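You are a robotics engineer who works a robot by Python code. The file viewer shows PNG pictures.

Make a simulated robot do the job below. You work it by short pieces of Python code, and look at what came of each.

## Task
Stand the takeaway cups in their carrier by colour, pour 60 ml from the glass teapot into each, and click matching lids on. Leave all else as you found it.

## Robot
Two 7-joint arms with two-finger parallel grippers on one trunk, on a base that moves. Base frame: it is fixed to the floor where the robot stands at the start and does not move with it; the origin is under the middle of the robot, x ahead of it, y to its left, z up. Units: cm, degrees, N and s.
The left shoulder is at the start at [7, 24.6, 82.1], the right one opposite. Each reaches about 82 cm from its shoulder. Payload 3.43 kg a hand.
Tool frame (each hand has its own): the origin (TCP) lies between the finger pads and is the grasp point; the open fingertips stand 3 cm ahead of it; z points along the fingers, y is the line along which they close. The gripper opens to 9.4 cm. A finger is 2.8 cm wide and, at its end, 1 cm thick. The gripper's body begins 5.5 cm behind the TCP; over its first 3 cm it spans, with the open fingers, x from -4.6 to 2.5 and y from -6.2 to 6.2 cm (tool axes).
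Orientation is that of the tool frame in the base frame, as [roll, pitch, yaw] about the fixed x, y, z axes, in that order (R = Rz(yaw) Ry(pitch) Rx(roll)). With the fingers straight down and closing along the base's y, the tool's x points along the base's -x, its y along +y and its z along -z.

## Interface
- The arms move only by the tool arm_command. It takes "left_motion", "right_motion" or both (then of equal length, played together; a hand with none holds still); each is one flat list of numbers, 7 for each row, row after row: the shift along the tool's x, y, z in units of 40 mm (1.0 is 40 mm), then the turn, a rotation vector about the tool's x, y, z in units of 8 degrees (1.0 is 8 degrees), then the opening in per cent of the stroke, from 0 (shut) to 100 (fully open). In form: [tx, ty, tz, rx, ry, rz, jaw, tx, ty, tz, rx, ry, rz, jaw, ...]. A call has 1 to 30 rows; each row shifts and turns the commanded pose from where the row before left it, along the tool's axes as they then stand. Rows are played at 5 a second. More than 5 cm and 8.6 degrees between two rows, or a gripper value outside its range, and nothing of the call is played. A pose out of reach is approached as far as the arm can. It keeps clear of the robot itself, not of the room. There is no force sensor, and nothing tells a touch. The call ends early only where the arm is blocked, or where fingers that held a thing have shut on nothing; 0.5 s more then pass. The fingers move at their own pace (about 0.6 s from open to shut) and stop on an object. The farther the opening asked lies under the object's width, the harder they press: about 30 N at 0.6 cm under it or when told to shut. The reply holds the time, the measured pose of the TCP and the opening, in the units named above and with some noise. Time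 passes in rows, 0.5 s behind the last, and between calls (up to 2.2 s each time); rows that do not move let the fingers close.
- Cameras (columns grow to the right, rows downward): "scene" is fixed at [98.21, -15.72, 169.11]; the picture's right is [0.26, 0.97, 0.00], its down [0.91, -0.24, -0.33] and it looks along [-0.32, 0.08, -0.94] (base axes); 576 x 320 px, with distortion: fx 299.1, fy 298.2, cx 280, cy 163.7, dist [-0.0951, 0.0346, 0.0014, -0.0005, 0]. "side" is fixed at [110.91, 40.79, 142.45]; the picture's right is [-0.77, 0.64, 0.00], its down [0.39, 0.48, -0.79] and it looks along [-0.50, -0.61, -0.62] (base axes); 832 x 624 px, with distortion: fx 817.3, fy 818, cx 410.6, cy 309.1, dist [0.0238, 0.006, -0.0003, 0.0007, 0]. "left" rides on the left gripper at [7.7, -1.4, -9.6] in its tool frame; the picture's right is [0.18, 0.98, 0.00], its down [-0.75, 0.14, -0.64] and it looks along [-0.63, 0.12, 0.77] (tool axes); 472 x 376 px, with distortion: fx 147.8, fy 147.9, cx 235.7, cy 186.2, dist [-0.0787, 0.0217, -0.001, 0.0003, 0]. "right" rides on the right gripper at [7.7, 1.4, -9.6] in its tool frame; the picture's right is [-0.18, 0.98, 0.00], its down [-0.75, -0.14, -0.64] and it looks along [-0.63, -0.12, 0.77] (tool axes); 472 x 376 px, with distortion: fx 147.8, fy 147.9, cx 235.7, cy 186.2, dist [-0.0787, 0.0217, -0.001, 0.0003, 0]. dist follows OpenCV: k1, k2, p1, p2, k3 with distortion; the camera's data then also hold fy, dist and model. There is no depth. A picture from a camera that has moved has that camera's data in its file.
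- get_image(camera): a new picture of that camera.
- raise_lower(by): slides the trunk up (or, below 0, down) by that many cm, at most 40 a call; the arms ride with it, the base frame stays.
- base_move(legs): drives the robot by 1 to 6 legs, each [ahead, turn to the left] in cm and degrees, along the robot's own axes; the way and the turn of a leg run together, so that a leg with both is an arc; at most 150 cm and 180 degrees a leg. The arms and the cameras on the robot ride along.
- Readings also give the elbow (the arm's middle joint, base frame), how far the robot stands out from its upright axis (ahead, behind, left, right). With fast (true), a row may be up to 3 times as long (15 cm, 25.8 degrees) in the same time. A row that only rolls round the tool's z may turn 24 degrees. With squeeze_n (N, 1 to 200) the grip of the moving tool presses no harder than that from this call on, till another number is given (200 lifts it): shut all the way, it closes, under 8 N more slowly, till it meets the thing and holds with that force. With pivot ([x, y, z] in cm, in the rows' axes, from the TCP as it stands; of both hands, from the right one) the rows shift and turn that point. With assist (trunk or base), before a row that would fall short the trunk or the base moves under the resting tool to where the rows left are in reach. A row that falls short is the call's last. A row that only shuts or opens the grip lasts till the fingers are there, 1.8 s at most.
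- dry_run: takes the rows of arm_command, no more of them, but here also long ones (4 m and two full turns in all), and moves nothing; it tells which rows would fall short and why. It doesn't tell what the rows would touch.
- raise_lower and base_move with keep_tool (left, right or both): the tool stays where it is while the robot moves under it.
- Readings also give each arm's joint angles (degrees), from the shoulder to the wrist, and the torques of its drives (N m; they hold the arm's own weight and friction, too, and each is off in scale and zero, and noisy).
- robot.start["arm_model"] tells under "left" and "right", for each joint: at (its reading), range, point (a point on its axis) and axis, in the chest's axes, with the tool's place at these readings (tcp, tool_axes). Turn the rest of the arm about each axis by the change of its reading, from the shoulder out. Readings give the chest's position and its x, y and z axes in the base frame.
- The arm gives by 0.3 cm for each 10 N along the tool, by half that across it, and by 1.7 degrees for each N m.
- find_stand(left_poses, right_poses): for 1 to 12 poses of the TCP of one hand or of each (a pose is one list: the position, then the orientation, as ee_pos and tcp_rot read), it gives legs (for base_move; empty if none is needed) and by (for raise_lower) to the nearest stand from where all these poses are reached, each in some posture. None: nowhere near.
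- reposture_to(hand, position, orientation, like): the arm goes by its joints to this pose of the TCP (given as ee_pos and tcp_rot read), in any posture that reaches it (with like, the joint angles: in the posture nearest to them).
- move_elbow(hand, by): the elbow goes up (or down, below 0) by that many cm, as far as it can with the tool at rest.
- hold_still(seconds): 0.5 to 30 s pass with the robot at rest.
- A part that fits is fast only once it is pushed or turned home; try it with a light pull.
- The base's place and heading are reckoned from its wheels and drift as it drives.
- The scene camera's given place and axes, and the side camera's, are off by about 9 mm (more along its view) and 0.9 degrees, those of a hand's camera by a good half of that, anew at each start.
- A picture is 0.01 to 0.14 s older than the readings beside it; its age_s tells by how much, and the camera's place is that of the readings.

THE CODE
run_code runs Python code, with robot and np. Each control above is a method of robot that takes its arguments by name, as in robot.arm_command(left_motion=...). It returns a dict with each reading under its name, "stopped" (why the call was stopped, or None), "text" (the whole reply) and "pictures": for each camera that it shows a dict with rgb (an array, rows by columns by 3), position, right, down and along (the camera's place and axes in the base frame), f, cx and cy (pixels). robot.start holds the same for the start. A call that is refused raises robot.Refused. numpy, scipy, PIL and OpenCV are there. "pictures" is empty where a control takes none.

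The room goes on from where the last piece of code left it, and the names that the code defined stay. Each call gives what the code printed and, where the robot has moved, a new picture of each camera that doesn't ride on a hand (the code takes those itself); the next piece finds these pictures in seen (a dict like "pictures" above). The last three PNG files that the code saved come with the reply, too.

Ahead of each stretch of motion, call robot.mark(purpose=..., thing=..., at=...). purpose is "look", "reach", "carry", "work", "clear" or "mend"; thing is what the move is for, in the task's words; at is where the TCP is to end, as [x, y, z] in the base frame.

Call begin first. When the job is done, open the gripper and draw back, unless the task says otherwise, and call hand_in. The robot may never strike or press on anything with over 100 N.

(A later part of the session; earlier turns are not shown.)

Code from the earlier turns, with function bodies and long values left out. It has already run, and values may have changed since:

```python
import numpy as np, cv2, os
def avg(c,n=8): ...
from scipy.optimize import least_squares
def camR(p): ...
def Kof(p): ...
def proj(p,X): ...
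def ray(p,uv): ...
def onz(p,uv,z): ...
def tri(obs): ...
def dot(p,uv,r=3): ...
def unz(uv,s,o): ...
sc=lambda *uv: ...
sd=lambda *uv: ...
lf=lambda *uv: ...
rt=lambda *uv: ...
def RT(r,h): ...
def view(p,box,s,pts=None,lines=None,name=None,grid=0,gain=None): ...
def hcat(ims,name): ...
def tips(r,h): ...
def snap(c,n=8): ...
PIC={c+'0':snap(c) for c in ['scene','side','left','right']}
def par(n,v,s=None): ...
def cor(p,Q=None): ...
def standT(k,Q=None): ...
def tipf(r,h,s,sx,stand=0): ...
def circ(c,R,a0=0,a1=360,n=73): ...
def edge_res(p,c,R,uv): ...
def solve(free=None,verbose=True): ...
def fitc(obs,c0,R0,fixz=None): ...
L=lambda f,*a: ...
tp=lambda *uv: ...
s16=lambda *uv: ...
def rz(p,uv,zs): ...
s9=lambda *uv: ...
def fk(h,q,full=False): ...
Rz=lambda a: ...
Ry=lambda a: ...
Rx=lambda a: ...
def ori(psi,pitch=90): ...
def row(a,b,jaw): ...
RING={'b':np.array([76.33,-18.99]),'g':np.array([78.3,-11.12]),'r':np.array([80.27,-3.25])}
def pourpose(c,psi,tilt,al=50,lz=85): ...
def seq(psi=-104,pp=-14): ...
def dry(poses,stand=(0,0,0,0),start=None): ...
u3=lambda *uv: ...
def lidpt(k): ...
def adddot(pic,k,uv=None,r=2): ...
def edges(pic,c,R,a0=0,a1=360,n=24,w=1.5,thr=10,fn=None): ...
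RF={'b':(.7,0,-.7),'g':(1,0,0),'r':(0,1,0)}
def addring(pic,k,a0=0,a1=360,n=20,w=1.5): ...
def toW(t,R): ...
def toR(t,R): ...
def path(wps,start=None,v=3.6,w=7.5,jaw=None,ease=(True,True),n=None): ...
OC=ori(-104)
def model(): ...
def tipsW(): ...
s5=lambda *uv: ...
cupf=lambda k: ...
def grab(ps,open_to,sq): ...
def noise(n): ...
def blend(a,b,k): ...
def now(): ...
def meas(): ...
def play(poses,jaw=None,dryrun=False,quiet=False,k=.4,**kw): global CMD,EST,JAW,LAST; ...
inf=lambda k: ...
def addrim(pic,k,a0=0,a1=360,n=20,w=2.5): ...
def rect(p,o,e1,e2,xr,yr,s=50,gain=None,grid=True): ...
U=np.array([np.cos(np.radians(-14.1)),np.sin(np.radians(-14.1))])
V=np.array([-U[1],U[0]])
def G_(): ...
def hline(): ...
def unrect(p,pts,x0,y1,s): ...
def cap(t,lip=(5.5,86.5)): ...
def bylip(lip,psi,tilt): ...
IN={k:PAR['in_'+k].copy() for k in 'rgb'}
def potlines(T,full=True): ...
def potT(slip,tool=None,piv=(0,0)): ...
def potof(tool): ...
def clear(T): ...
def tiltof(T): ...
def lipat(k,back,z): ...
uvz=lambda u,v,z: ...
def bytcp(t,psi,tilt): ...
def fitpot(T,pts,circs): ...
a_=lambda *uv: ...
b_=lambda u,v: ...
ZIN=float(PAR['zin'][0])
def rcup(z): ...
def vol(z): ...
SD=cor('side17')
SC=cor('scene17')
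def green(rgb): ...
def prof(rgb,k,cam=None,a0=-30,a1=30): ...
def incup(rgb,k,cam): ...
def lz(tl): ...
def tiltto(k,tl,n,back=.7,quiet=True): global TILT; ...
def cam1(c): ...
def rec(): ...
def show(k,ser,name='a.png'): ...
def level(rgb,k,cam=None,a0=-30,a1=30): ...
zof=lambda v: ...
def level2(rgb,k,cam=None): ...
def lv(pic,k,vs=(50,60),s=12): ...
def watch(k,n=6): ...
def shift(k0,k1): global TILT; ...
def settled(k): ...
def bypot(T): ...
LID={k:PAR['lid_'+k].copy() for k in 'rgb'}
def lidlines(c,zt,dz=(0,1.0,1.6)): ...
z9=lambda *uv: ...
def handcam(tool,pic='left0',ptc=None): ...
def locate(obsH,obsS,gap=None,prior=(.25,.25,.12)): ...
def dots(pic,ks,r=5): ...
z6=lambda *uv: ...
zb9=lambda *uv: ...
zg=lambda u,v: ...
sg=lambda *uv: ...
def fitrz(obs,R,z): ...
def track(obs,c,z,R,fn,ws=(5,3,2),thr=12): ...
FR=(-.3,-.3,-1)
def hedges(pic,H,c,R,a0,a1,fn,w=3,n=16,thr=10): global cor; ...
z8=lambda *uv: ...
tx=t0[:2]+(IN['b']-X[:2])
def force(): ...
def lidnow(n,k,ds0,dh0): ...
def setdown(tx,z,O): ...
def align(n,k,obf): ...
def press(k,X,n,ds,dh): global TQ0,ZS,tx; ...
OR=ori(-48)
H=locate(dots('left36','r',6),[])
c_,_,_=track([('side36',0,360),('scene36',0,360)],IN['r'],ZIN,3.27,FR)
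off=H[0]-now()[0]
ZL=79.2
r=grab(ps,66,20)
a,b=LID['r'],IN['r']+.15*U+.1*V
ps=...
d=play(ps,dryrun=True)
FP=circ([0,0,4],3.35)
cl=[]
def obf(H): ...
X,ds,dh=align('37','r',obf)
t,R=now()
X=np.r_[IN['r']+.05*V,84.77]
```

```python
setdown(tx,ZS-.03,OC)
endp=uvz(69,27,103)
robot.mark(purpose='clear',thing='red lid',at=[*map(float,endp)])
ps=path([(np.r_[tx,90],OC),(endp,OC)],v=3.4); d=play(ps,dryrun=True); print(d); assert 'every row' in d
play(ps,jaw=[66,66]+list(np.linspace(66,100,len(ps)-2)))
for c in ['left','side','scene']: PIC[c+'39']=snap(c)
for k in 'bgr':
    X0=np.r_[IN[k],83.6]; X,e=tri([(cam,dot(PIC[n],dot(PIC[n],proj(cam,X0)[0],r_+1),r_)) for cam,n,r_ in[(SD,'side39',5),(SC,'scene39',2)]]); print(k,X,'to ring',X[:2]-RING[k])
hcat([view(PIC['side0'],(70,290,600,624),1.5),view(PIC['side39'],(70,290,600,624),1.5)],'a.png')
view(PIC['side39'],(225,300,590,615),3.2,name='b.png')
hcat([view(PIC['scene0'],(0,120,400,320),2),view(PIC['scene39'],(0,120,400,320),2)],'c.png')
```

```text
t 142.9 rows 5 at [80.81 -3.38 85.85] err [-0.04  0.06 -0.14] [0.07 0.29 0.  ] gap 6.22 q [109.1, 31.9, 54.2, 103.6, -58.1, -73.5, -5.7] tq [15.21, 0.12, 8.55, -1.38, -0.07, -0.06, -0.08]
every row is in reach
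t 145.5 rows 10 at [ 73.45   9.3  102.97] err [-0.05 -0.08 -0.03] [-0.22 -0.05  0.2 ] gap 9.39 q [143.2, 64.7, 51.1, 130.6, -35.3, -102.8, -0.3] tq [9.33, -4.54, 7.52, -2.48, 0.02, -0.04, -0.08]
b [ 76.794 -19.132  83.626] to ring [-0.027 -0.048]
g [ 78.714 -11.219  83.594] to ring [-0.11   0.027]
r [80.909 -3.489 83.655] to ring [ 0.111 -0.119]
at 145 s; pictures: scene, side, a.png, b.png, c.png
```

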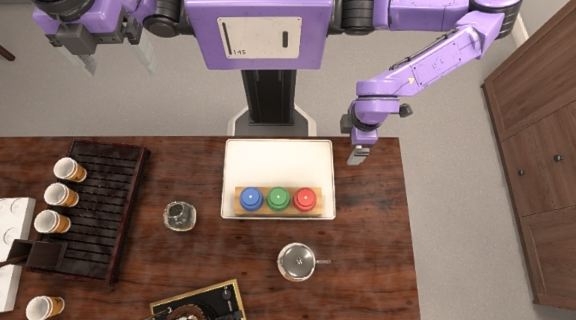

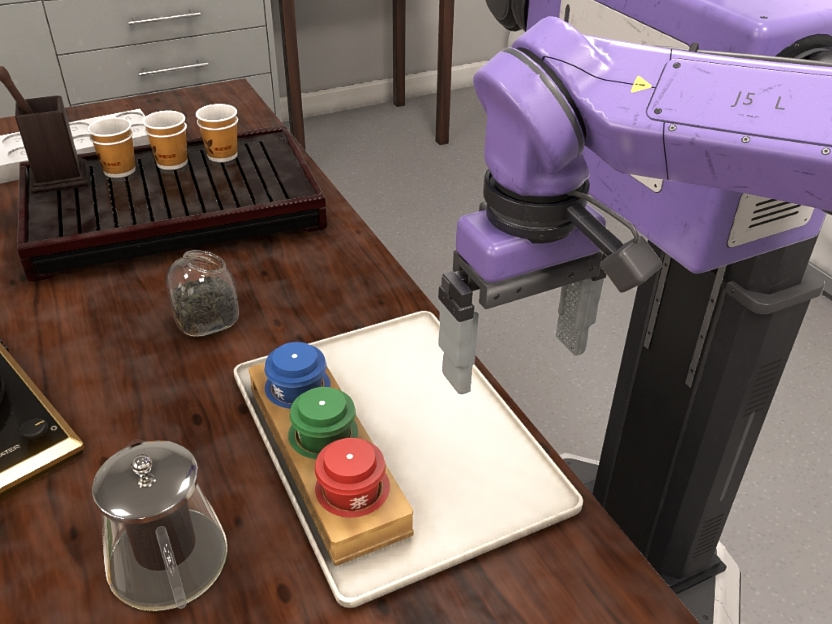

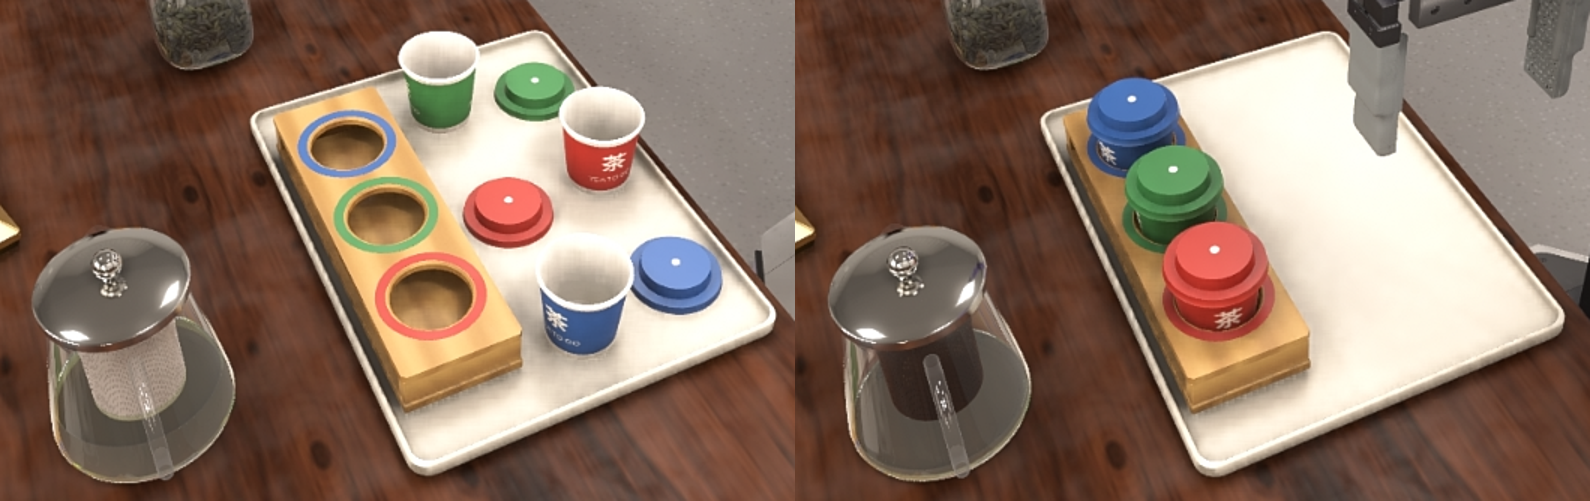

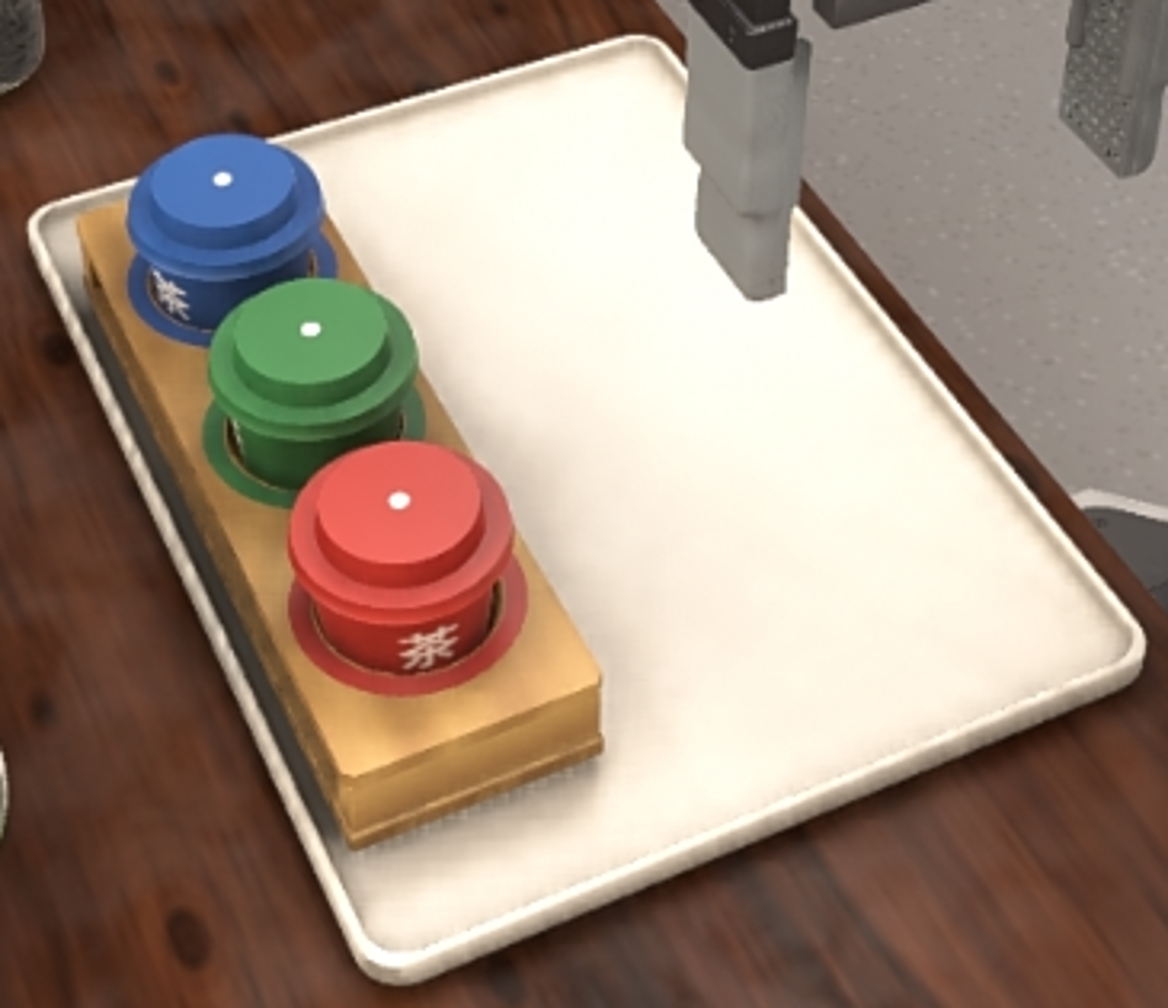

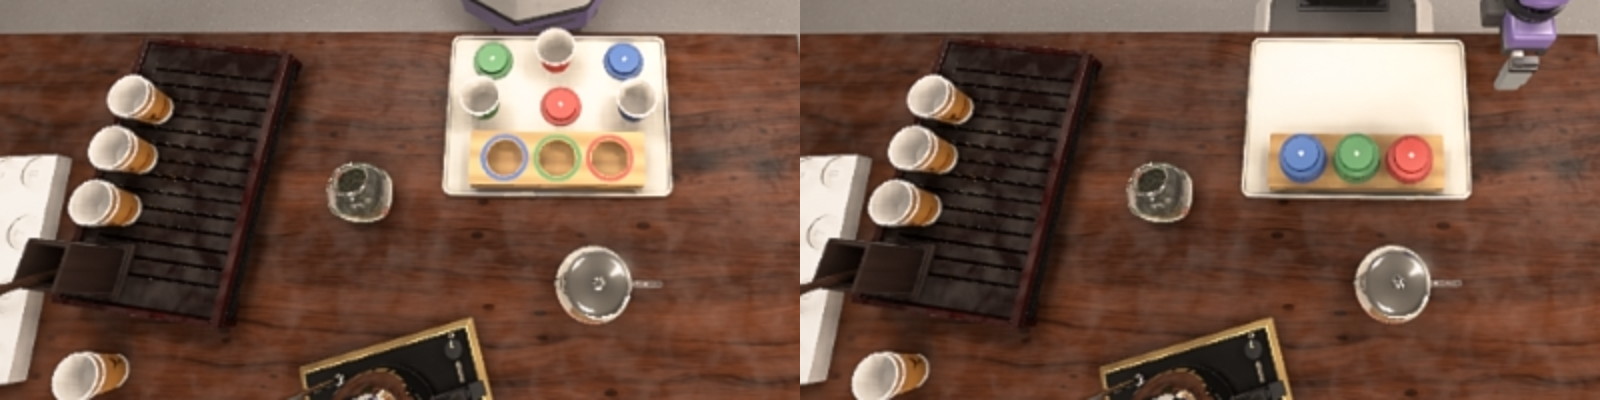

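Request:
hand_in()

```text
Handed in.
```

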